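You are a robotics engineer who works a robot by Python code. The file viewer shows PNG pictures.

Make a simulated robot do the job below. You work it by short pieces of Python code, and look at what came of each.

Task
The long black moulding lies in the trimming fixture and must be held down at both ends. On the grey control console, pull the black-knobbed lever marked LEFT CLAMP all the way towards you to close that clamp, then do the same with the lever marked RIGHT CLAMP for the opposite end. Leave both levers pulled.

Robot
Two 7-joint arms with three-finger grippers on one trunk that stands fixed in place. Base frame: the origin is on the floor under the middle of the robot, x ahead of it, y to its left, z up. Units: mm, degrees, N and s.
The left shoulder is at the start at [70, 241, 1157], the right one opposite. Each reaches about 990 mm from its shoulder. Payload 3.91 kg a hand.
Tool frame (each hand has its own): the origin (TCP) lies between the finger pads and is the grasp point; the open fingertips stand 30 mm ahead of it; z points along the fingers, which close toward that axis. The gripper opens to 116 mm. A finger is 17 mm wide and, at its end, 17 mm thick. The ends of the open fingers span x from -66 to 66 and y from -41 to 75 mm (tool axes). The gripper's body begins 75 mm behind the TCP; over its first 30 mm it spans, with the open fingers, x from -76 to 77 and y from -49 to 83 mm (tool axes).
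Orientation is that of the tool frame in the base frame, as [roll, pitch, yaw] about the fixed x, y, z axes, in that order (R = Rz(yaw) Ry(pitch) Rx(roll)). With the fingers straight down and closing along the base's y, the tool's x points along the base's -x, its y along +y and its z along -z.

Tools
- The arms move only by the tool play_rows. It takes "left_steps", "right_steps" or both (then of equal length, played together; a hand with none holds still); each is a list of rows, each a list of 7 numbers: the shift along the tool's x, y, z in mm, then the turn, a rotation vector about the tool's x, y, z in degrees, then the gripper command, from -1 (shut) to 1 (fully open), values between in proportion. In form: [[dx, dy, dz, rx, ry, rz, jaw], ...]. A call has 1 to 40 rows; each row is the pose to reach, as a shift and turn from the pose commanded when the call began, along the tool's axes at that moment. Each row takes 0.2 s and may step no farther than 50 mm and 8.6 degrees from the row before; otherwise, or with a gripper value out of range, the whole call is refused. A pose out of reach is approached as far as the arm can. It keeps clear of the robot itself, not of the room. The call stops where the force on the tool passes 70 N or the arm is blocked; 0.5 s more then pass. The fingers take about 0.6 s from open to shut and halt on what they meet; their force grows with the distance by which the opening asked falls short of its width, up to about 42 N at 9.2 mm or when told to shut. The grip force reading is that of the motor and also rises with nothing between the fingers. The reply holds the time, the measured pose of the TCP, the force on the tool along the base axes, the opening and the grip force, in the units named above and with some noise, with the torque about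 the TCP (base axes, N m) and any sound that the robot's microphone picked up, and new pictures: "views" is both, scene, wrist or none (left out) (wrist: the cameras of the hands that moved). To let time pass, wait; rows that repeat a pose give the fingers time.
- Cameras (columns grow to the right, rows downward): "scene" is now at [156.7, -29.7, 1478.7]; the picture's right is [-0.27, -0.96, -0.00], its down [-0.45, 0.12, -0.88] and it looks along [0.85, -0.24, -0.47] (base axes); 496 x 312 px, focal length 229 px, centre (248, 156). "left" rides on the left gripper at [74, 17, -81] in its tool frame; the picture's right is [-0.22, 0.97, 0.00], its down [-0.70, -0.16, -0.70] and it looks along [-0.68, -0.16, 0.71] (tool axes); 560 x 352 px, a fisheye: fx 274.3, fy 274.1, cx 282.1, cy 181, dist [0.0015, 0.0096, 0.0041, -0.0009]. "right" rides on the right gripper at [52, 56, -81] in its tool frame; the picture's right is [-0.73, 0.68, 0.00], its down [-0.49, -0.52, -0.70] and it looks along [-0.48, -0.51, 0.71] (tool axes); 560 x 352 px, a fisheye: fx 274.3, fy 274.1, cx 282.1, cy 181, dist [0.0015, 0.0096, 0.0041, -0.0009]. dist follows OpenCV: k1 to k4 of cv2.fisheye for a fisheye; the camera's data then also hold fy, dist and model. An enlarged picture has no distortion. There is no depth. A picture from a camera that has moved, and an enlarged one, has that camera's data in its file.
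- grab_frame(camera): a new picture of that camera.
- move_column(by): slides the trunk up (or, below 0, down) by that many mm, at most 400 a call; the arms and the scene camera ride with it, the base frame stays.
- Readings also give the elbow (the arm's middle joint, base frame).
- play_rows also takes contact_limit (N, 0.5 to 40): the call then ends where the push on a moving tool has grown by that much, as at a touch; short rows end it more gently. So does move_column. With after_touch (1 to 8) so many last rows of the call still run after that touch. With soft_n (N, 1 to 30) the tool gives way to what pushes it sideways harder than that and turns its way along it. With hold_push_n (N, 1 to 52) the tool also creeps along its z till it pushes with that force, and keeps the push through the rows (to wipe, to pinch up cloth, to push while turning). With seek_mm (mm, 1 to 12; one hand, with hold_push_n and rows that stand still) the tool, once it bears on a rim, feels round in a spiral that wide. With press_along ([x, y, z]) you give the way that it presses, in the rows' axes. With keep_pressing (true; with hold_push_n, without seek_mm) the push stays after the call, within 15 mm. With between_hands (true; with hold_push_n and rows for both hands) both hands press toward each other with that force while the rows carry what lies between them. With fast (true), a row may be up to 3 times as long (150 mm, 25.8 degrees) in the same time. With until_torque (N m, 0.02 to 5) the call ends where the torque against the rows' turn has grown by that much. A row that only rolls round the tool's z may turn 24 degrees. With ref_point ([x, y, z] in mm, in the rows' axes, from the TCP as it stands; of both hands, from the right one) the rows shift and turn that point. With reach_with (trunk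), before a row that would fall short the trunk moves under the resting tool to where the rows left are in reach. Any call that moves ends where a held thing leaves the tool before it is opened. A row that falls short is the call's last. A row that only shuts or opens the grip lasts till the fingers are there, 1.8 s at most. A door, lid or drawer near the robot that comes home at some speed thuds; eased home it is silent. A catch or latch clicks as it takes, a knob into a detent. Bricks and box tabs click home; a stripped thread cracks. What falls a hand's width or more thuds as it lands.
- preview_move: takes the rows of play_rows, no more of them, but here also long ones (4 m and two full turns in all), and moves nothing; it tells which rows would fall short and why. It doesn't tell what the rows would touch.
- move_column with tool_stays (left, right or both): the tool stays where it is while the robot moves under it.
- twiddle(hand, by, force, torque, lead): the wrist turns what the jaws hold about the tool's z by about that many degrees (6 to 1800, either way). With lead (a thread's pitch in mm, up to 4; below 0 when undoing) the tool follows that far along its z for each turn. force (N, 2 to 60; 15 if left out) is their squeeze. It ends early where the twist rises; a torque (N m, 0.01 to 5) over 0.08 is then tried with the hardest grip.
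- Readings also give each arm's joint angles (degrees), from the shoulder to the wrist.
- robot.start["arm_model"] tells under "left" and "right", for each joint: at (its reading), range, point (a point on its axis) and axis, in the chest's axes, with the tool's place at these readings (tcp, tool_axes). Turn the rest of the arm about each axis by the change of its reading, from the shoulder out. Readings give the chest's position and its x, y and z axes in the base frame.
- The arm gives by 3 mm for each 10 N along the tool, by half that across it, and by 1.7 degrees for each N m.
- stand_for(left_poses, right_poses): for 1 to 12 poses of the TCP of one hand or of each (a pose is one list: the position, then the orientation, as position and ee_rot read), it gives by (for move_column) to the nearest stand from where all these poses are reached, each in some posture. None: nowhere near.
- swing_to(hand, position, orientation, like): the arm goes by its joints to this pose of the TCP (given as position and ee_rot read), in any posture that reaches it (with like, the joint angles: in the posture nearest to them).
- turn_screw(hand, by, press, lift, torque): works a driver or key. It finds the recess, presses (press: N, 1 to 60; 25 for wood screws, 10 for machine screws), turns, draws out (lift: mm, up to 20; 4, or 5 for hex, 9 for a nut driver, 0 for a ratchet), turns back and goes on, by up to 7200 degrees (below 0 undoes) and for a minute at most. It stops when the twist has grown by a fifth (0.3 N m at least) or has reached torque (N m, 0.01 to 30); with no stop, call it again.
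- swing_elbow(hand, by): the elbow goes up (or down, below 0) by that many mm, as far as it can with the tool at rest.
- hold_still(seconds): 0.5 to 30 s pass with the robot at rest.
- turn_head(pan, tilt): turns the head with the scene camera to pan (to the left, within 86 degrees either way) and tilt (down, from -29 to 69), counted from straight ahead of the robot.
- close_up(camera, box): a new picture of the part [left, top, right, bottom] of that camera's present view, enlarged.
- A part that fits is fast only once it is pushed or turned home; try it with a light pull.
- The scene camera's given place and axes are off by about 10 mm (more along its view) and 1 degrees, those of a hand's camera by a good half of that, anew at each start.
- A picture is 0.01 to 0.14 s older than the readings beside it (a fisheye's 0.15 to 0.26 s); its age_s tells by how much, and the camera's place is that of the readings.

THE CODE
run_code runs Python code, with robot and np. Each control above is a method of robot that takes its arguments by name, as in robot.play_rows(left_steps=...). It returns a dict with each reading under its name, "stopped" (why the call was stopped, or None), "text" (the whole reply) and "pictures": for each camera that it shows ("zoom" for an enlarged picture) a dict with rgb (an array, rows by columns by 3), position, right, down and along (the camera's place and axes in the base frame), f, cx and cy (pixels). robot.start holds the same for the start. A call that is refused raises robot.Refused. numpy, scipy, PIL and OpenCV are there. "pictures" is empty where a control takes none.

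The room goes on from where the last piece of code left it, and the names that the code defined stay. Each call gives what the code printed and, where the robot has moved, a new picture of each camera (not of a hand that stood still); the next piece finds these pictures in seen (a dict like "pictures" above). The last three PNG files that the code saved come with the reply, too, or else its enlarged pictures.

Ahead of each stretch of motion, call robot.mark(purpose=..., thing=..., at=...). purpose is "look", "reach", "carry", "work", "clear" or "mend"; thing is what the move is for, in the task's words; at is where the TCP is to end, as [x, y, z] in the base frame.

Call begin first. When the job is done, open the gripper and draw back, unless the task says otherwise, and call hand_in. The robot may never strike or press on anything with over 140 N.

Request:
begin()

```text
The code runs in /workdir/runs/start0.
t: 0.0
left_position: [686.4, 63.1, 1270.6]
left_ee_rot: [179.9, 0.0, -180.0]
left_force: [-0.9, 0.3, 0.0]
left_wrist_torque: [-0.02, 0.0, 0.01]
left_finger_gap: 115.8
left_grasp_force: 0.1
left_joint angles: [143.1, -6.8, 19.3, 47.8, 32.7, -116.7, 57.9]
left_elbow: [314.0, 185.7, 1431.0]
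right_position: [499.6, -507.3, 1214.4]
right_ee_rot: [180.0, 0.0, -180.0]
right_force: [1.0, 0.1, 0.0]
right_wrist_torque: [0.01, -0.02, -0.01]
right_finger_gap: 116.1
right_grasp_force: 0.1
right_joint angles: [165.7, 1.8, -36.6, 91.8, 33.9, -90.0, -11.3]
right_elbow: [186.6, -271.2, 1508.2]
trunk travel left (down, up): [-694.0, 146.0]
chest position: [5.3, -1.1, 1155.9]
chest axes: [[1.0, -0.0002, -0.0039], [0.0002, 1.0, 0.0012], [0.0039, -0.0012, 1.0]]
head pan, tilt: [-15.4, 27.6]
at 0 s; pictures: scene, right, left
```

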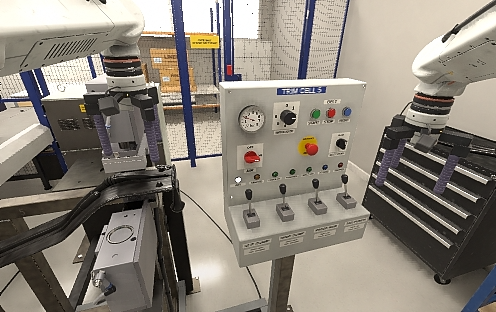

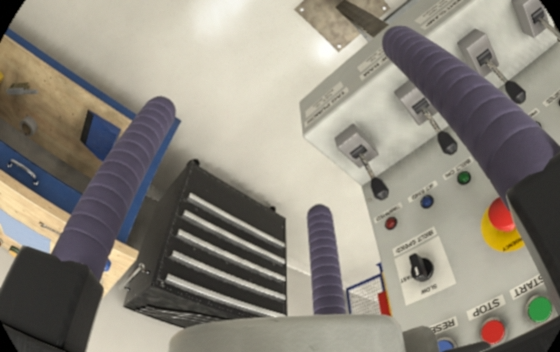

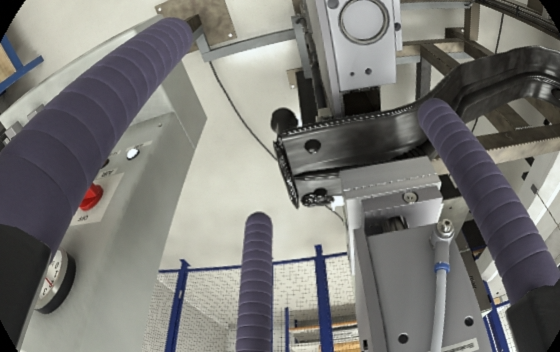

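```python
from PIL import Image
print(robot.start.keys())
for k,p in robot.start['pictures'].items():
    print(k,{a:b for a,b in p.items() if a!='rgb'})
print(robot.start['arm_model'])
r=robot.close_up(camera='scene',box=[225,165,375,265])
z1=r['pictures']['zoom']; print(r['text'],{a:b for a,b in z1.items() if a!='rgb'},z1['rgb'].shape)
Image.fromarray(z1['rgb']).save('a.png')
r=robot.close_up(camera='scene',box=[210,70,380,190])
Image.fromarray(r['pictures']['zoom']['rgb']).save('b.png')
r=robot.close_up(camera='scene',box=[0,100,220,312])
Image.fromarray(r['pictures']['zoom']['rgb']).save('c.png')
```

```text
dict_keys(['stopped', 'text', 't', 'left_position', 'left_ee_rot', 'left_force', 'left_wrist_torque', 'left_finger_gap', 'left_grasp_force', 'left_joint angles', 'left_elbow', 'right_position', 'right_ee_rot', 'right_force', 'right_wrist_torque', 'right_finger_gap', 'right_grasp_force', 'right_joint angles', 'right_elbow', 'trunk travel left (down, up)', 'chest position', 'chest axes', 'head pan, tilt', 'pictures', 'arm_model'])
scene {'position': array([ 156.7,  -29.7, 1478.7]), 'right': array([-2.66e-01, -9.64e-01, -1.00e-04]), 'down': array([-0.4499,  0.1243, -0.8844]), 'along': array([ 0.8525, -0.2352, -0.4668]), 'f': 228.7, 'cx': 248.0, 'cy': 156.0, 'age_s': 0.091}
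right {'position': array([ 448.2, -451. , 1296.2]), 'right': array([7.315e-01, 6.818e-01, 6.000e-04]), 'down': array([ 0.4873, -0.5234,  0.6989]), 'along': array([ 0.4769, -0.5109, -0.7152]), 'f': 274.3, 'cx': 282.1, 'cy': 181.0, 'fy': 274.1, 'dist': array([ 0.0015,  0.0096,  0.0041, -0.0009]), 'model': 'fisheye', 'age_s': 0.206}
left {'position': array([ 612.5,   81.1, 1351.8]), 'right': array([0.2238, 0.9747, 0.0012]), 'down': array([ 0.6965, -0.1608,  0.6994]), 'along': array([ 0.6818, -0.1556, -0.7147]), 'f': 274.3, 'cx': 282.1, 'cy': 181.0, 'fy': 274.1, 'dist': array([ 0.0015,  0.0096,  0.0041, -0.0009]), 'model': 'fisheye', 'age_s': 0.2}
{'left': {'at': [143.1, -6.76, 19.25, 47.83, 32.72, -116.7, 57.92], 'range': [[-66.0, 170.0], [-23.0, 147.0], [-147.0, 147.0], [2.0, 144.0], [-164.0, 164.0], [-164.0, 164.0], [-172.0, 172.0]], 'point': [[65.5, 166.5, 0.4], [65.5, 242.4, 0.3], [131.4, 229.4, 88.8], [308.9, 188.5, 275.8], [424.7, 152.7, 319.8], [674.5, 67.5, 344.7], [674.9, 67.4, 289.7]], 'axis': [[0.0, -1.0, 0.0012], [-0.8021, 0.0007, 0.5972], [-0.5931, 0.1168, -0.7966], [0.3309, 0.9374, -0.1089], [-0.9422, 0.3216, -0.0941], [-0.7372, -0.4595, 0.4955], [-0.0073, 0.0015, 1.0]], 'slides': [False, False, False, False, False, False, False], 'tcp': [676.1, 67.1, 119.7], 'tool_axes': [[-1.0, -0.0003, -0.0073], [-0.0003, 1.0, -0.0015], [0.0073, -0.0015, -1.0]]}, 'right': {'at': [165.68, 1.85, -36.55, 91.78, 33.93, -89.96, -11.32], 'range': [[-66.0, 170.0], [-23.0, 147.0], [-147.0, 147.0], [2.0, 144.0], [-164.0, 164.0], [-164.0, 164.0], [-172.0, 172.0]], 'point': [[65.5, -163.7, 0.8], [65.5, -239.6, 0.9], [92.5, -243.0, 108.6], [180.8, -270.5, 352.8], [285.1, -346.2, 353.7], [488.3, -503.8, 289.1], [488.8, -503.9, 234.1]], 'axis': [[0.0, -1.0, 0.0012], [0.9699, -0.0003, -0.2436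], [0.2435, -0.0311, 0.9694], [0.584, 0.8027, -0.121], [0.7665, -0.5943, -0.2436], [-0.1654, -0.85, -0.5001], [0.008, -0.0017, -1.0]], 'slides': [False, False, False, False, False, False, False], 'tcp': [490.1, -504.2, 64.1], 'tool_axes': [[-1.0, -0.0006, -0.008], [-0.0006, 1.0, -0.0017], [0.008, -0.0017, -1.0]]}}
3.12 times; it has an f, cx and cy of its own {'position': array([ 156.7,  -29.7, 1478.7]), 'right': array([-2.66e-01, -9.64e-01, -1.00e-04]), 'down': array([-0.4499,  0.1243, -0.8844]), 'along': array([ 0.8525, -0.2352, -0.4668]), 'f': 713.6, 'cx': 85.8, 'cy': -28.1, 'age_s': 0.091} (312, 496, 3)
at 0 s; pictures: a.png, b.png, c.png
```

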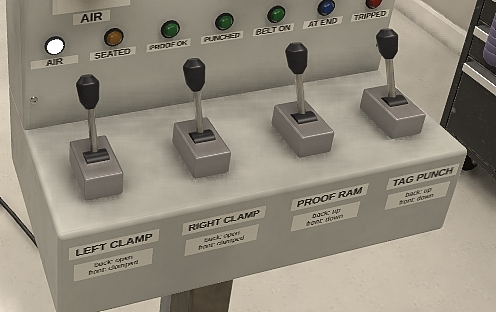

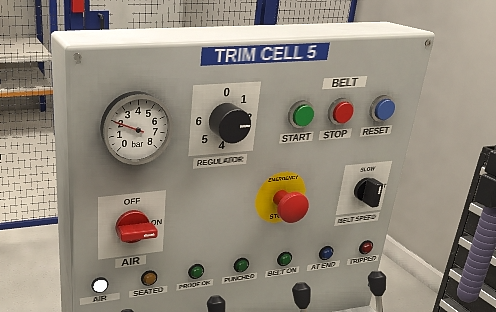

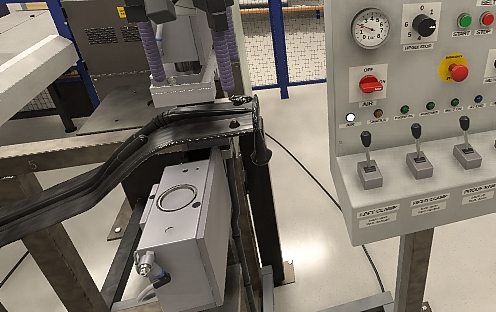

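```python
def cu(cam,box,name,scale=2):
    r=robot.close_up(camera=cam,box=box); z=r['pictures']['zoom']
    im=Image.fromarray(z['rgb']); im=im.resize((im.width*scale,im.height*scale),Image.LANCZOS); im.save(name)
    print(name,r['text'],{a:b for a,b in z.items() if a!='rgb'},z['rgb'].shape)
    return z
zs=cu('scene',[232,178,312,232],'a.png')
zr=cu('right',[420,0,560,120],'b.png')
zr2=cu('right',[320,60,480,210],'c.png')
```

```text
a.png 5.78 times; it has an f, cx and cy of its own {'position': array([ 156.7,  -29.7, 1478.7]), 'right': array([-2.66e-01, -9.64e-01, -1.00e-04]), 'down': array([-0.4499,  0.1243, -0.8844]), 'along': array([ 0.8525, -0.2352, -0.4668]), 'f': 1321.5, 'cx': 109.3, 'cy': -127.1, 'age_s': 0.091} (312, 496, 3)
b.png 1.08 times; it has an f, cx and cy of its own {'position': array([ 448.2, -451. , 1296.2]), 'right': array([7.315e-01, 6.818e-01, 6.000e-04]), 'down': array([ 0.4873, -0.5234,  0.6989]), 'along': array([ 0.4769, -0.5109, -0.7152]), 'f': 295.2, 'cx': -73.3, 'cy': 632.9, 'age_s': 0.206} (560, 560, 3)
c.png 2.51 times; it has an f, cx and cy of its own {'position': array([ 448.2, -451. , 1296.2]), 'right': array([7.315e-01, 6.818e-01, 6.000e-04]), 'down': array([ 0.4873, -0.5234,  0.6989]), 'along': array([ 0.4769, -0.5109, -0.7152]), 'f': 689.5, 'cx': -96.3, 'cy': 436.2, 'age_s': 0.206} (560, 560, 3)
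at 0 s; pictures: a.png, b.png, c.png
```

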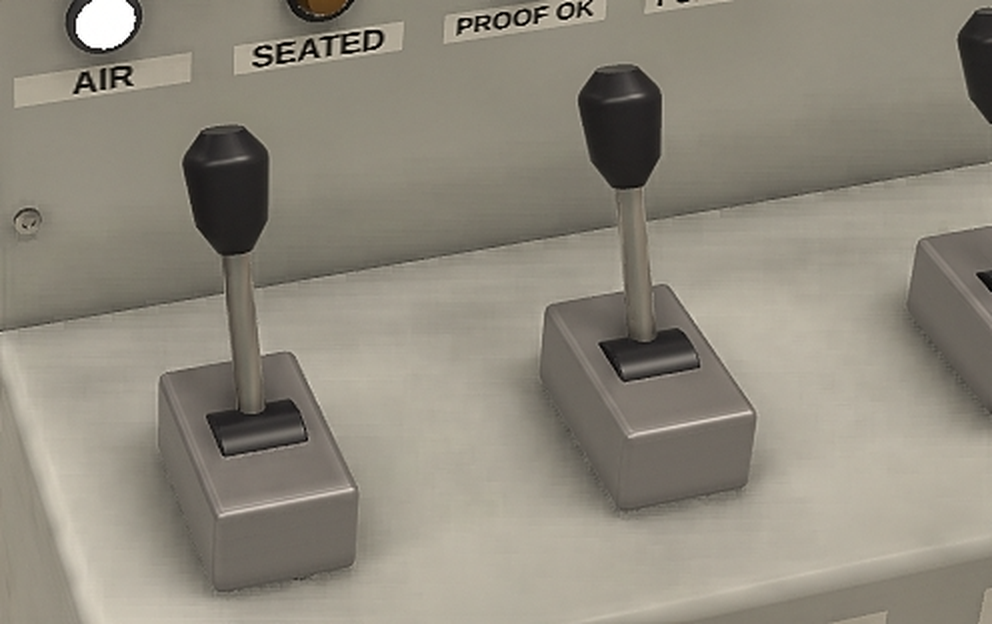

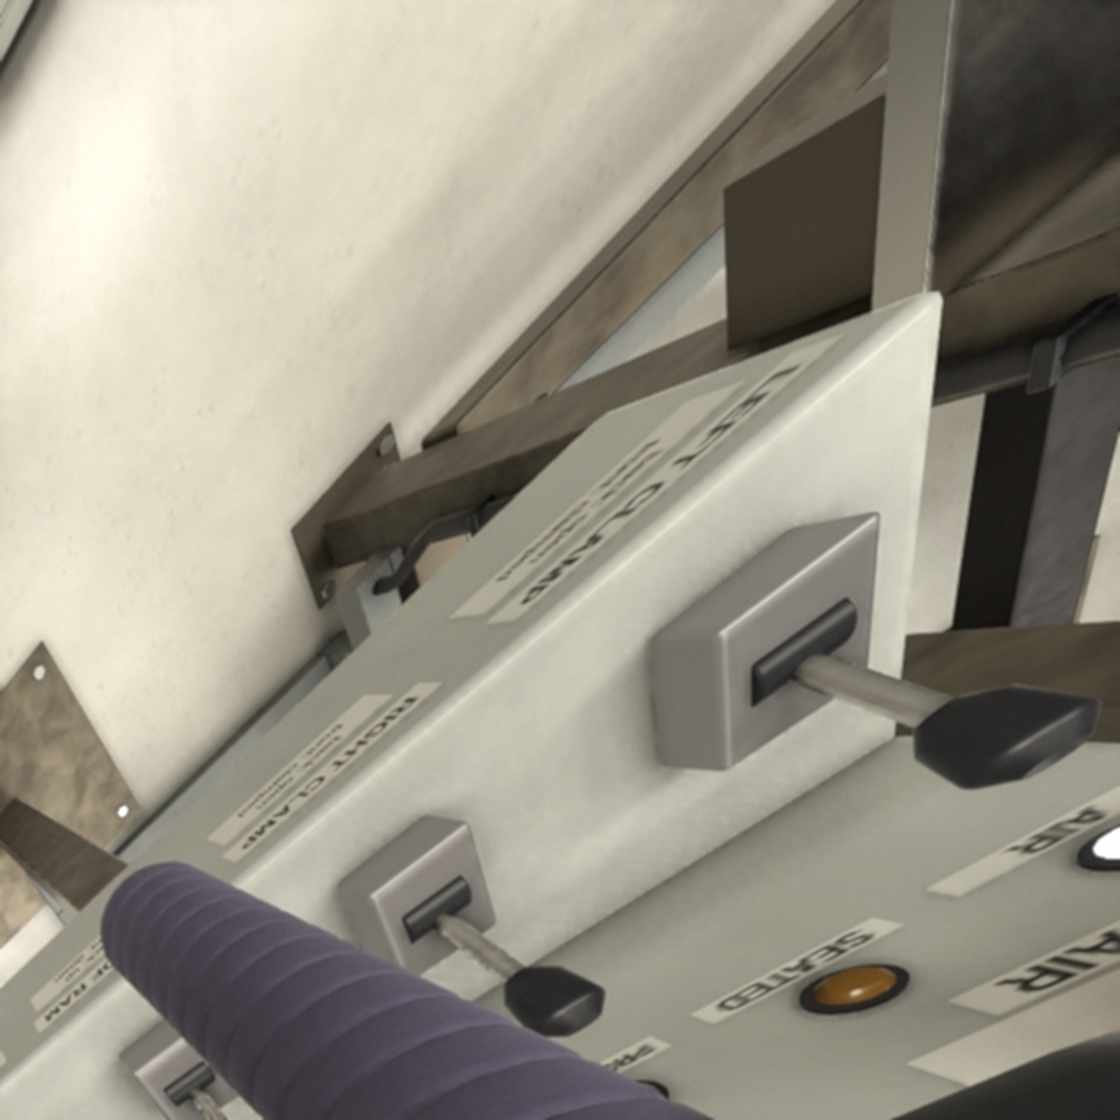

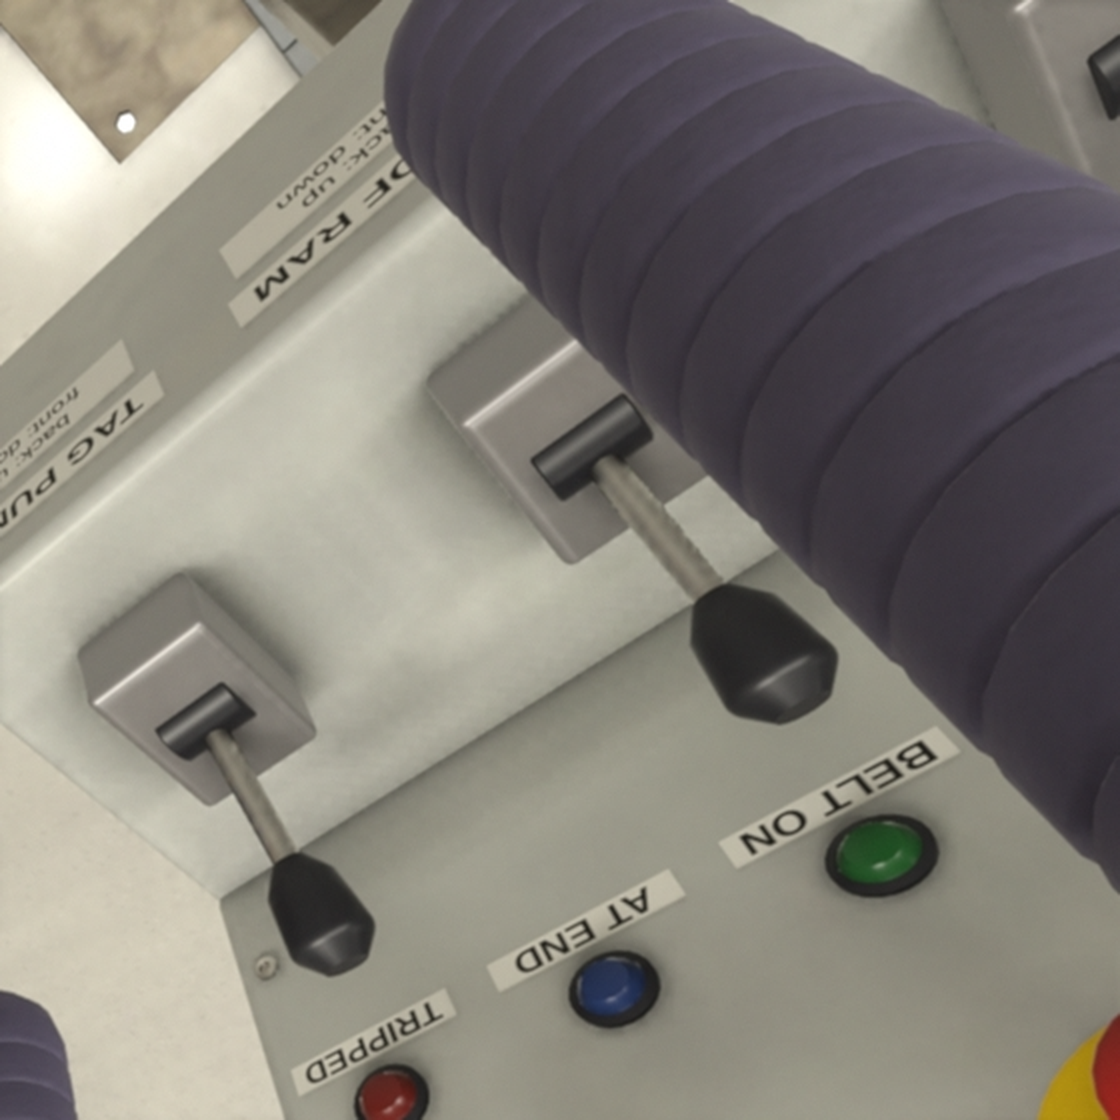

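```python
def ray(z,u,v,s=2):
    u=(u+0.5)/s-0.5 if False else u/s; v=v/s
    d=z['along']+z['right']*(u-z['cx'])/z['f']+z['down']*(v-z['cy'])/z['f']
    return np.array(z['position']),d/np.linalg.norm(d)
def tri(*rs):
    A=np.zeros((3,3));b=np.zeros(3)
    for p,d in rs:
        M=np.eye(3)-np.outer(d,d);A+=M;b+=M@p
    x=np.linalg.solve(A,b)
    return x,[float(np.linalg.norm(np.cross(x-p,d)).round(1)) for p,d in rs]
np.set_printoptions(precision=1,suppress=True)
P={}
for n,a,b in [('k1',(227,185),(1005,735)),('k1neck',(237,252),(925,712)),('hub1',(252,410),(808,668)),('k2',(621,123),(555,1000)),('hub2',(642,339),(446,924)),
 ('b1FL',(216,515),(877,514)),('b1FR',(357,488),(724,632)),('b1BR',(293,352),(725,768)),('b2FL',(627,436),(465,822)),('b2FR',(755,411),(372,897)),('shelfBL',(0,330),(895,737)),('air',(103,20),(1125,843))]:
    P[n]=tri(ray(zs,*a),ray(zr,*b)); print(n,P[n])
for n,a,b in [('k3',(296,57),(765,655)),('k4',(388,44),(322,915)),('hub3',(301,114),(608,467)),('hub4',(391,96),(220,739)),('green',(276,14),(880,853)),('blue',(326,7),(614,988)),('b4FR',(426,116),(95,707)),('b4FL',(394,121),(198,627))]:
    P[n]=tri(ray(z1,*a,s=1),ray(zr2,*b)); print(n,P[n])
for n,a,b in [('shelfFL',(58,236),(938,295)),('seated',(113,37),(853,988))]:
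    P[n]=tri(ray(z1,*a,s=1),ray(zr,*b)); print(n,P[n])
```

```text
k1 (array([ 740.2, -192.1, 1023. ]), [4.2, 4.2])
k1neck (array([ 732.2, -193. , 1003.5]), [2.9, 2.9])
hub1 (array([ 715. , -191.8,  963. ]), [5.1, 5.1])
k2 (array([ 739.7, -311.5, 1023. ]), [5.2, 5.2])
hub2 (array([ 716.9, -311.9,  962.1]), [6.8, 6.8])
b1FL (array([ 680.7, -172. ,  958.3]), [3.8, 3.8])
b1FR (array([ 679.6, -211.7,  960.1]), [4.6, 4.6])
b1BR (array([ 738.8, -211.6,  959.1]), [4.4, 4.4])
b2FL (array([ 680.2, -292.5,  958. ]), [4.1, 4.1])
b2FR (array([ 680.8, -331.8,  958.7]), [5.3, 5.3])
shelfBL (array([ 806.9, -136.1,  928.8]), [4.4, 4.4])
air (array([ 803.7, -171.9, 1039.7]), [2.5, 2.5])
k3 (array([ 743.2, -436.8, 1020.3]), [5.9, 5.9])
k4 (array([ 747.1, -560.4, 1015.2]), [7.5, 7.5])
hub3 (array([ 719.8, -438.2,  956.8]), [6.3, 6.3])
hub4 (array([ 728. , -565. ,  949.6]), [6.0, 6.0])
green (array([ 802.1, -441.9, 1042.2]), [5.9, 5.9])
blue (array([ 803.9, -510.4, 1041.1]), [6.8, 6.8])
b4FR (array([ 693.7, -587.9,  941.6]), [6.9, 6.9])
b4FL (array([ 695.2, -547.2,  940.4]), [5.3, 5.3])
shelfFL (array([ 647. , -134.9,  925.2]), [3.8, 3.8])
seated (array([ 801. , -238.4, 1043.5]), [4.1, 4.1])
at 0 s; pictures: none, as the robot has not moved
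```

```python
from scipy.spatial.transform import Rotation as Rot, Slerp
za=cu('scene',[60,90,200,220],'a.png')
zb=cu('left',[260,100,480,300],'b.png')
zc=cu('left',[20,120,220,320],'c.png')
def Rtool(tilt,top=210):
    t=np.radians(tilt); z=np.array([np.sin(t),0,-np.cos(t)]); up=np.array([np.cos(t),0,np.sin(t)])
    a=np.radians(top); side=np.cross(z,up)
    x=up*np.cos(a)-side*np.sin(a); y=np.cross(z,x)
    return np.column_stack([x,y,z])
def pose(r,h='right'):
    return np.array(r[h+'_position'],float),Rot.from_euler('xyz',r[h+'_ee_rot'],degrees=True).as_matrix()
def rows_from(p0,R0,poses):
    return [list(R0.T@(p-p0))+list(Rot.from_matrix(R0.T@R).as_rotvec(degrees=True))+[float(j)] for p,R,j in poses]
def jaw(g): return g/58-1
p0,R0=pose(robot.start)
for top in (210,90,330):
    R1=Rtool(45,top); k=np.array([740,-192,1023.])
    print(top,np.degrees(Rot.from_matrix(R0.T@R1).magnitude()))
    ps=[(k-110*R1[:,2],R1,0),(k-12*R1[:,2],R1,0),(np.array([668,-192,1023.]),Rtool(92,top),0),(np.array([610,-192,1023.]),Rtool(92,top),0),(k+[0,-120,0]-80*R1[:,2],R1,0),(k+[0,-120,0]-12*R1[:,2],R1,0),(np.array([668,-312,1023.]),Rtool(92,top),0),(np.array([600,-312,1023.]),Rtool(92,top),0)]
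    print(robot.preview_move(right_steps=rows_from(p0,R0,ps))['text'])
```

```text
a.png 2.40 times; it has an f, cx and cy of its own {'position': array([ 156.7,  -29.7, 1478.7]), 'right': array([-0.3, -1. , -0. ]), 'down': array([-0.4,  0.1, -0.9]), 'along': array([ 0.9, -0.2, -0.5]), 'f': 548.9, 'cx': 531.2, 'cy': 158.4, 'age_s': 0.091} (312, 496, 3)
b.png 1.97 times; it has an f, cx and cy of its own {'position': array([ 612.5,   81.1, 1351.8]), 'right': array([0.2, 1. , 0. ]), 'down': array([ 0.7, -0.2,  0.7]), 'along': array([ 0.7, -0.2, -0.7]), 'f': 541.1, 'cx': 46.5, 'cy': 225.8, 'age_s': 0.2} (560, 560, 3)
c.png 1.51 times; it has an f, cx and cy of its own {'position': array([ 612.5,   81.1, 1351.8]), 'right': array([0.2, 1. , 0. ]), 'down': array([ 0.7, -0.2,  0.7]), 'along': array([ 0.7, -0.2, -0.7]), 'f': 413.9, 'cx': 655.7, 'cy': 174.1, 'age_s': 0.2} (560, 560, 3)
210 53.64743527556286
every row is in reach
90 98.42105811814943
every row is in reach
330 152.33106530179322
right hand would fall short: row 1, 2, 3, 4 (row 1: the arm would meet the robot's body; short by 208.0 mm and 85.0 degrees; another posture of the arm reaches the last pose; with reach_with the robot looks for a place from which the rows are in reach)
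at 0 s; pictures: scene, a.png, b.png, c.png
```

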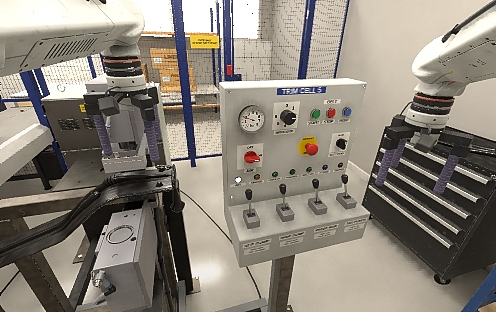

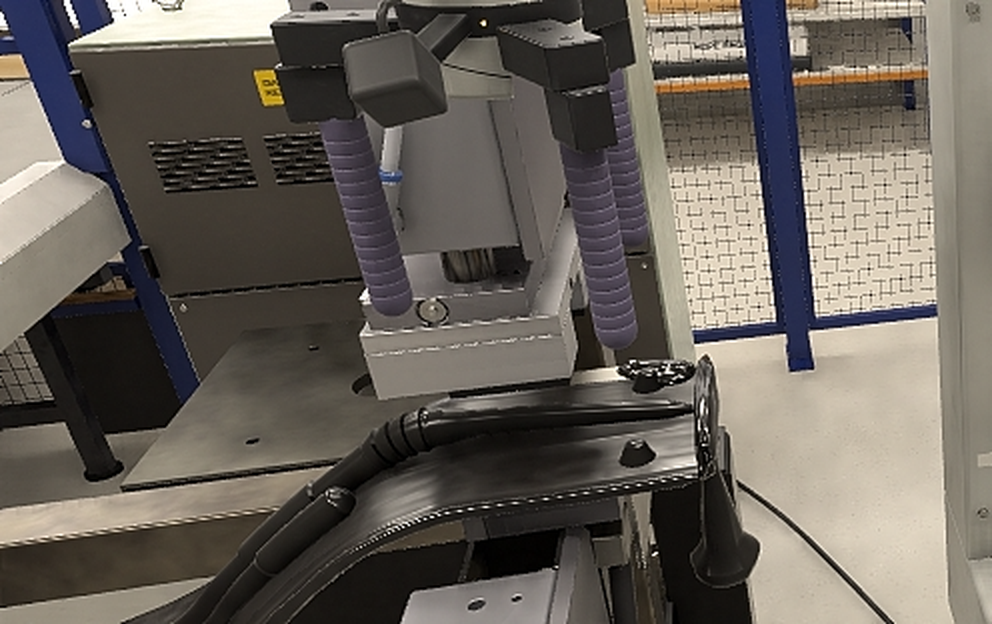

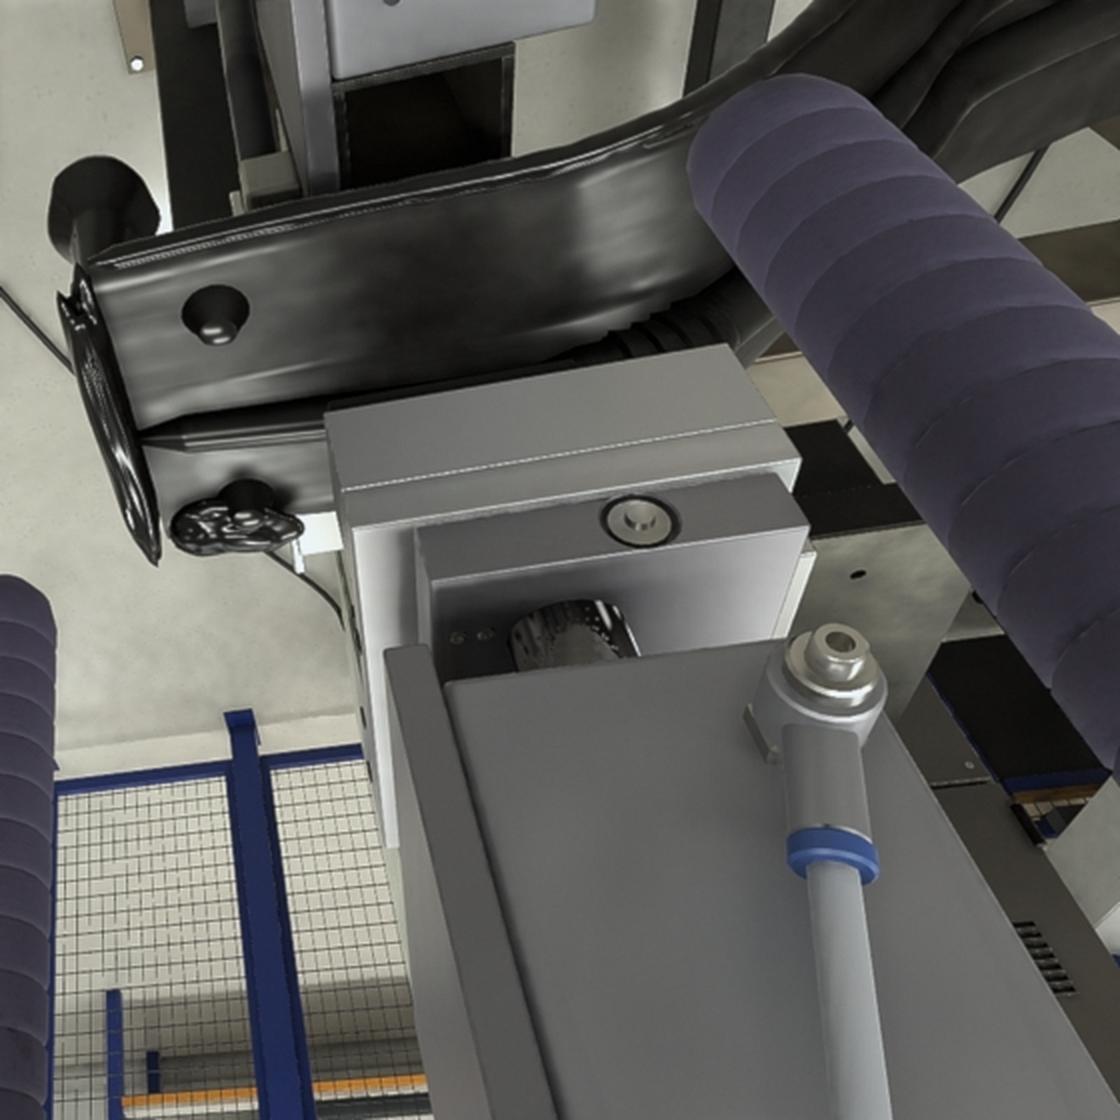

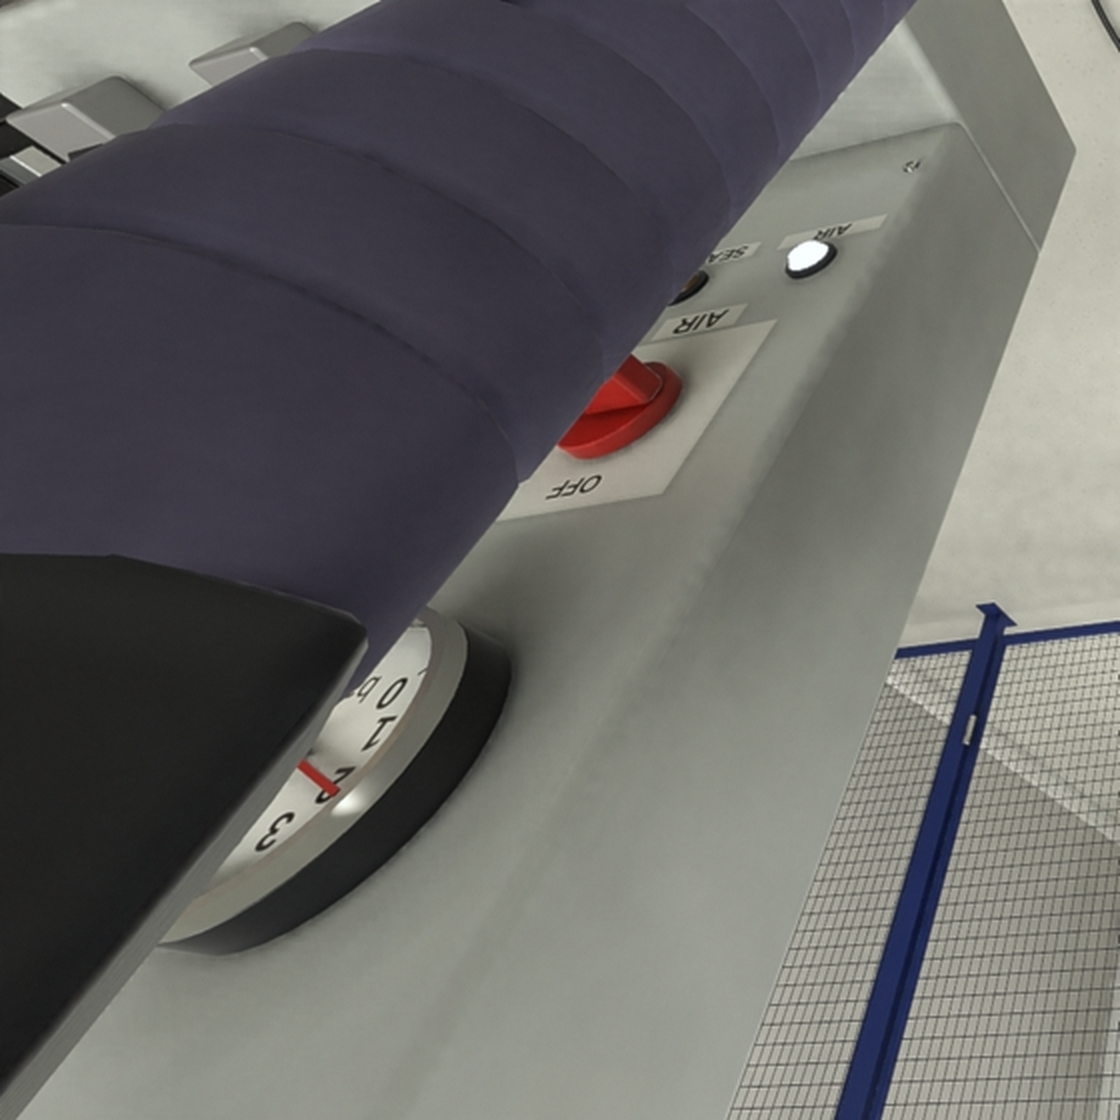

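```python
for n,a,b in [('screw',(432,312),(640,520)),('blockR',(570,378),(327,412)),('blockL',(379,399),(727,345)),('pin',(638,443),(217,330)),('blue',(391,177),(833,850))]:
    print(n,tri(ray(za,*a),ray(zb,*b)))
print('air',tri(ray(zs,103,20),ray(zr,1125,843),ray(zc,808,256)))
print('air',tri(ray(zr,1125,843),ray(zc,808,256)))
print('shelfBL',tri(ray(zr,895,737),ray(zc,958,122)))
sc=robot.start['pictures']['scene']
def onx(r,x): p,d=r; return p+d*(x-p[0])/d[0]
print('airsw',onx(ray(sc,251,157,s=1),800),'estop',onx(ray(sc,308,146,s=1),804),onx(ray(sc,312,149,s=1),770),'top',onx(ray(sc,225,88,s=1),804))
```

```text
screw (array([ 859.5,  184.8, 1154.9]), [7.2, 7.2])
blockR (array([ 836.6,  108.5, 1111.6]), [8.5, 8.5])
blockL (array([ 854. ,  228.3, 1099.2]), [7.2, 7.2])
pin (array([ 849.4,   78.7, 1047.2]), [8.3, 8.3])
blue (array([ 919.2,  209.5, 1225.2]), [2.2, 2.2])
air (array([ 786.6, -180.1, 1054. ]), [12.8, 5.0, 9.8])
air (array([ 784.8, -188.7, 1057.6]), [1.2, 1.2])
shelfBL (array([ 788.7, -152.7,  951.6]), [1.3, 1.3])
airsw [ 800.  -217.5 1121.2] estop [ 804.  -427.9 1133.3] [ 770.  -423.8 1138.1] top [ 804.  -141.7 1348.5]
at 0 s; pictures: none, as the robot has not moved
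```

```python
def ease(n): t=np.arange(1,n+1)/n; return t*t*(3-2*t)
def interp(pa,Ra,ja,pb,Rb,jb,n):
    rv=Rot.from_matrix(Ra.T@Rb).as_rotvec()
    return [(pa+(pb-pa)*s,Ra@Rot.from_rotvec(rv*s).as_matrix(),ja+(jb-ja)*s) for s in ease(n)]
R45=Rtool(45)
pre=np.array([728,-204,1037.])-95*R45[:,2]
rows=rows_from(p0,R0,interp(p0,R0,1,pre,R45,jaw(52),13))
print(robot.preview_move(right_steps=rows)['text'])
robot.mark(purpose='reach',thing='LEFT CLAMP lever',at=[float(v) for v in pre])
r=robot.play_rows(right_steps=rows,views='both'); print(r['text'])
cmd=(pre,R45)
```

```text
every row is in reach
t: 3.6
left_position: [686.6, 65.1, 1270.8]
left_ee_rot: [179.9, -0.1, -180.0]
left_force: [-0.1, -0.2, -0.6]
left_wrist_torque: [0.04, 0.0, 0.04]
left_finger_gap: 115.8
left_grasp_force: 0.1
left_joint angles: [143.0, -6.8, 19.3, 47.6, 32.9, -117.0, 58.1]
left_elbow: [314.8, 186.0, 1432.0]
right_position: [660.4, -202.5, 1106.5]
right_ee_rot: [-153.5, 37.9, -140.8]
right_force: [0.0, 0.1, -0.4]
right_wrist_torque: [0.02, -0.01, 0.0]
right_finger_gap: 52.8
right_grasp_force: 0.0
right_joint angles: [166.7, -7.1, 1.9, 119.0, 45.9, -3.6, -66.9]
right_elbow: [184.3, -194.2, 1504.7]
right joints allow a turn about the tool's z of: [110.0, -230.0]
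trunk travel left (down, up): [-694.0, 146.0]
chest position: [4.4, -0.7, 1156.7]
chest axes: [[1.0, 0.0, -0.0039], [0.0, 1.0, 0.0003], [0.0039, -0.0003, 1.0]]
head pan, tilt: [-15.4, 27.6]
at 4 s; pictures: scene, right
```

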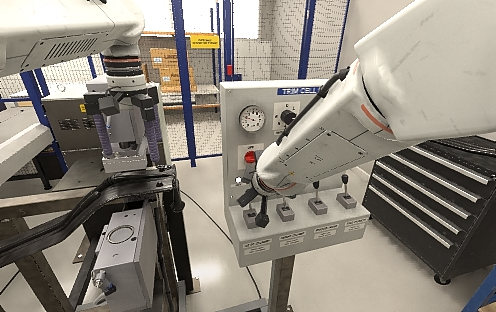

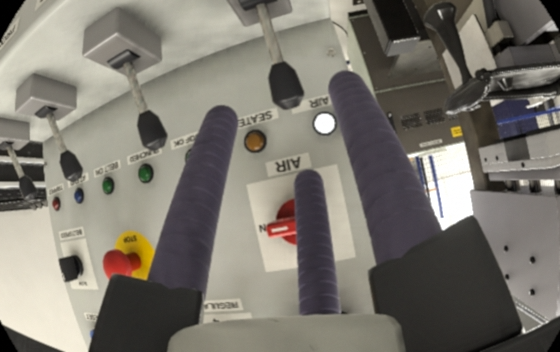

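```python
np.set_printoptions(precision=2,suppress=True)
f1=seen['right']
y1=cu('right',[205,0,345,140],'a.png')
y2=cu('right',[60,0,220,160],'b.png')
```

```text
a.png 3.15 times; it has an f, cx and cy of its own {'position': array([ 552.4, -179.7, 1112.8]), 'right': array([0.21, 0.96, 0.21]), 'down': array([-0.01, -0.21,  0.98]), 'along': array([ 0.98, -0.2 , -0.03]), 'f': 863.6, 'cx': 308.0, 'cy': 689.8, 'age_s': 0.191} (560, 560, 3)
b.png 1.94 times; it has an f, cx and cy of its own {'position': array([ 552.4, -179.7, 1112.8]), 'right': array([0.21, 0.96, 0.21]), 'down': array([-0.01, -0.21,  0.98]), 'along': array([ 0.98, -0.2 , -0.03]), 'f': 530.8, 'cx': 682.3, 'cy': 578.9, 'age_s': 0.191} (560, 560, 3)
at 4 s; pictures: a.png, b.png
```

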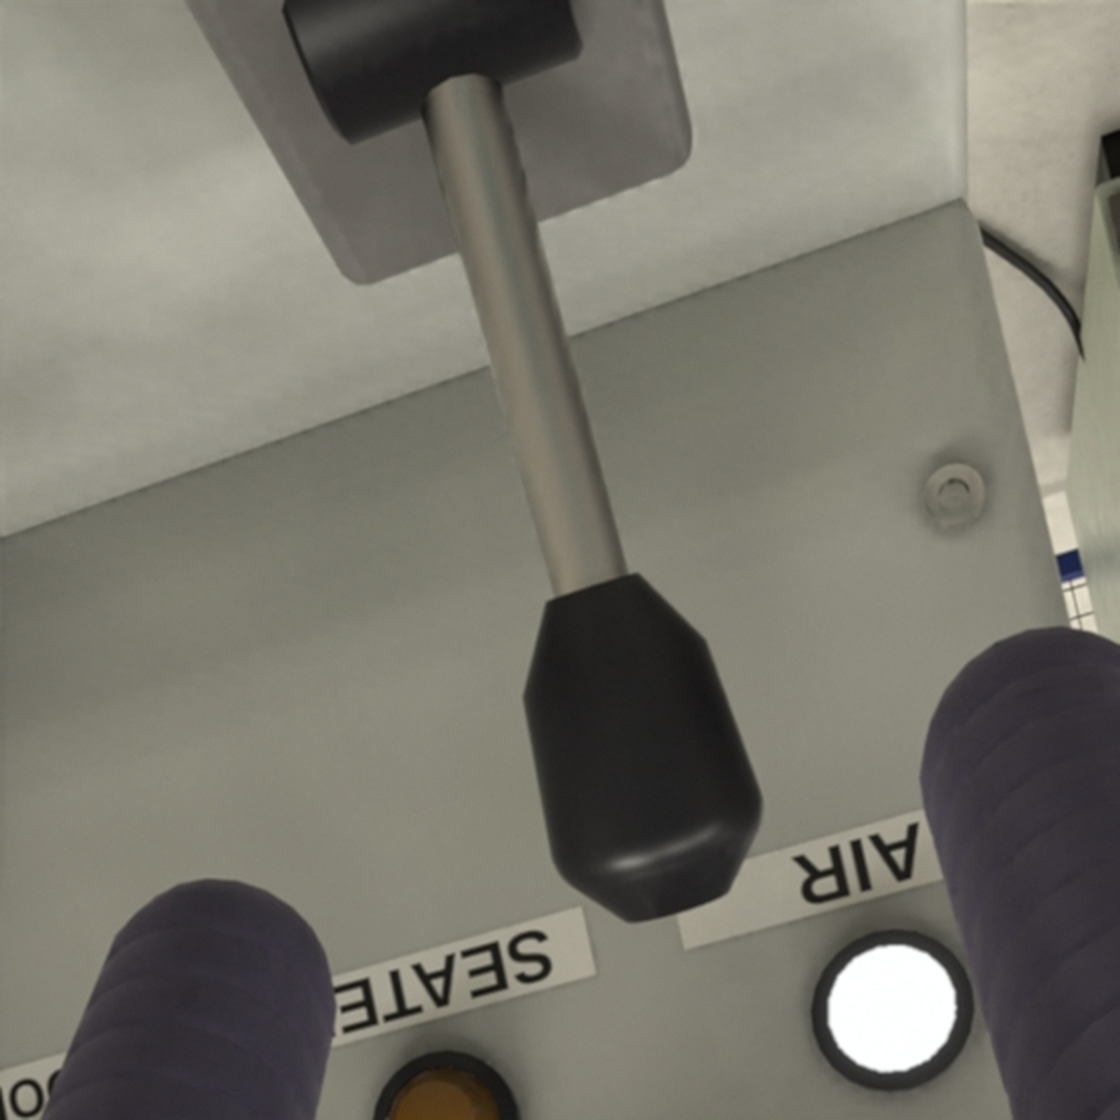

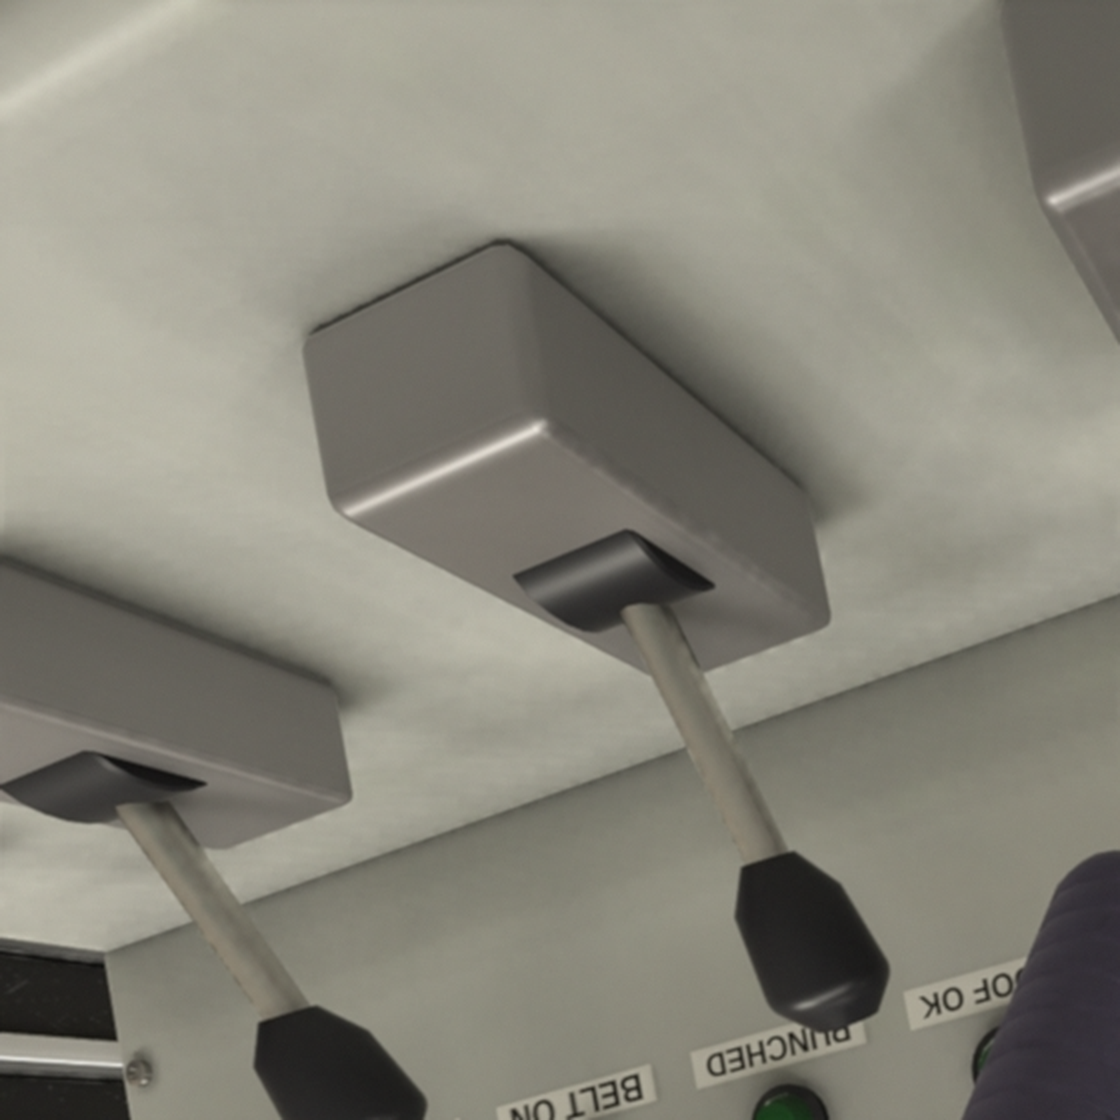

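```python
from scipy.optimize import least_squares
obs={
'k1':[(zs,227,187),(zr,1000,735),(y1,638,760)],
'k1neck':[(zs,237,248),(zr,930,714),(y1,593,600)],
'hub1':[(zs,252,408),(zr,810,669),(y1,463,100)],
'k2':[(zs,621,124),(zr,555,1000),(y2,810,942)],
'k2neck':[(zs,630,183),(y2,767,866)],
'hub2':[(zs,642,337),(zr,447,925),(y2,645,612)],
'b1FR':[(zs,357,488),(zr,724,632),(y2,1053,204)],
'b1BR':[(zs,293,352),(zr,725,768),(y1,358,284)],
'b1BL':[(zs,161,374),(y1,688,168)],
'b2FL':[(zs,627,436),(zr,465,822),(y2,542,427)],
'b2FR':[(zs,755,411),(zr,372,897),(y2,346,512)],
'b2BL':[(zs,546,306),(y2,829,622)],
'h2FL':[(zs,622,382),(zr,461,877),(y2,628,530)],
'h2FR':[(zs,700,367),(zr,402,918),(y2,514,576)],
'h2BL':[(zs,598,342),(zr,471,898),(y2,715,587)],
'shelfBL':[(zs,0,330),(zr,895,737),(y1,962,199),(zc,958,122)],
'air':[(zs,103,20),(y1,892,1008),(zc,808,256)],
'screw':[(zs,27,221),(y1,955,494),(zc,911,166)],
'h3FL':[(zr2,626,394),(y2,92,752)],
'h3BL':[(zr2,654,436),(y2,207,784)],
}
def camid(z): return 0 if z is zs else (2 if z is zc else 1)
def Rc(z): return np.column_stack([z['right'],z['down'],z['along']])
def proj(z,X,e):
    q=Rot.from_rotvec(np.radians(e[3:])).inv().apply(Rc(z).T@(X-z['position'])-e[:3]); return q/np.linalg.norm(q)
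names=list(obs)
def solve(obs):
    names=list(obs)
    X0=np.concatenate([np.zeros(18)]+[tri(*[ray(*o) for o in obs[n]])[0] for n in names])
    def res(x):
        E=x[:18].reshape(3,6); out=list((E/np.array([[10,10,15,1,1,1],[5,5,6,.6,.6,.6],[5,5,6,.6,.6,.6]])).ravel())
        for i,n in enumerate(names):
            for z,u,v in obs[n]:
                d=Rc(z).T@ray(z,u,v)[1]
                out+=list((proj(z,x[18+3*i:21+3*i],E[camid(z)])-d)/0.003)
        return np.array(out)
    s=least_squares(res,X0)
    print(s.cost,s.x[:18].reshape(3,6))
    return {n:s.x[18+3*i:21+3*i] for i,n in enumerate(names)},s.x[:18].reshape(3,6)
Q,E=solve(obs)
for n in names:
    hr=[ray(*o) for o in obs[n] if camid(o[0])==1]
    print(n,Q[n],tri(*hr) if len(hr)>1 else '')
# fingers in the hand camera
p1,R1=pose(r)
for nm,ang,uv in [('f90',90,(1060,770)),('f330',330,(212,1005))]:
    a=np.radians(ang); X=p1+R1@np.array([34.9*np.cos(a),34.9*np.sin(a),21.5])
    for e in (np.zeros(6),E[1]):
        q=proj(y1,X,e); print(nm,2*(q[0]/q[2]*y1['f']+y1['cx']),2*(q[1]/q[2]*y1['f']+y1['cy']),uv)
```

```text
9.635699171706785 [[ 3.47 -3.73 15.09  0.71  0.39 -0.23]
 [-0.64  1.41 -5.08  0.45  0.33  0.16]
 [ 1.87  0.37  3.53 -0.14  0.24 -0.04]]
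k1 [ 726.85 -198.99 1043.95] (array([ 730.44, -202.31, 1040.8 ]), [3.6, 3.6])
k1neck [ 719.41 -199.34 1029.24] (array([ 723.25, -203.03, 1024.97]), [5.0, 5.0])
hub1 [ 702.23 -198.86  989.27] (array([ 708.66, -201.9 ,  984.33]), [3.0, 3.0])
k2 [ 726.96 -313.02 1043.27] (array([ 731.13, -316.51, 1040.82]), [2.4, 2.4])
k2neck [ 719.22 -313.34 1029.68] 
hub2 [ 702.87 -313.73  989.17] (array([ 708.49, -317.99,  985.97]), [1.5, 1.5])
b1FR [ 669.25 -216.86  985.35] (array([ 675.83, -220.04,  979.03]), [3.4, 3.4])
b1BR [ 724.98 -217.3   985.58] (array([ 730.53, -220.92,  980.81]), [4.1, 4.1])
b1BL [ 728.46 -180.4   983.78] 
b2FL [ 668.5  -295.13  985.61] (array([ 673.48, -299.64,  980.75]), [3.6, 3.6])
b2FR [ 669.85 -331.83  984.53] (array([ 674.76, -336.38,  980.62]), [2.6, 2.6])
b2BL [ 722.99 -293.1   986.94] 
h2FL [ 688.97 -302.26  986.18] (array([ 694.37, -306.64,  982.15]), [2.6, 2.6])
h2FR [ 689.16 -325.16  985.82] (array([ 694.15, -329.67,  982.05]), [2.8, 2.8])
h2BL [ 703.7  -300.81  987.59] (array([ 708.48, -305.19,  983.35]), [3.9, 3.9])
shelfBL [ 789.26 -145.58  957.37] (array([ 793.36, -150.01,  954.13]), [4.3, 4.3])
air [ 785.69 -178.99 1063.99] 
screw [ 787.37 -155.6   997.63] 
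h3FL [ 689.53 -421.2   986.2 ] (array([ 693.38, -425.96,  983.77]), [2.4, 2.4])
h3BL [ 705.62 -421.22  986.27] (array([ 709.39, -425.93,  983.89]), [2.9, 2.9])
f90 981.5413059687105 803.7699952231212 (1060, 770)
f90 962.1701836931916 822.8706441406694 (1060, 770)
f330 114.88463909246582 1045.578734652743 (212, 1005)
f330 133.237562000178 1054.7013050173432 (212, 1005)
at 4 s; pictures: none, as the robot has not moved
```

```python
y3=cu('right',[190,50,390,250],'a.png')
Image.fromarray(robot.start['pictures']['right']['rgb']).resize((1680,1056),Image.LANCZOS).save('b.png')
```

```text
a.png 2.46 times; it has an f, cx and cy of its own {'position': array([ 552.4, -179.7, 1112.8]), 'right': array([0.21, 0.96, 0.21]), 'down': array([-0.01, -0.21,  0.98]), 'along': array([ 0.98, -0.2 , -0.03]), 'f': 674.4, 'cx': 255.5, 'cy': 373.2, 'age_s': 0.191} (560, 560, 3)
at 4 s; pictures: a.png, b.png
```

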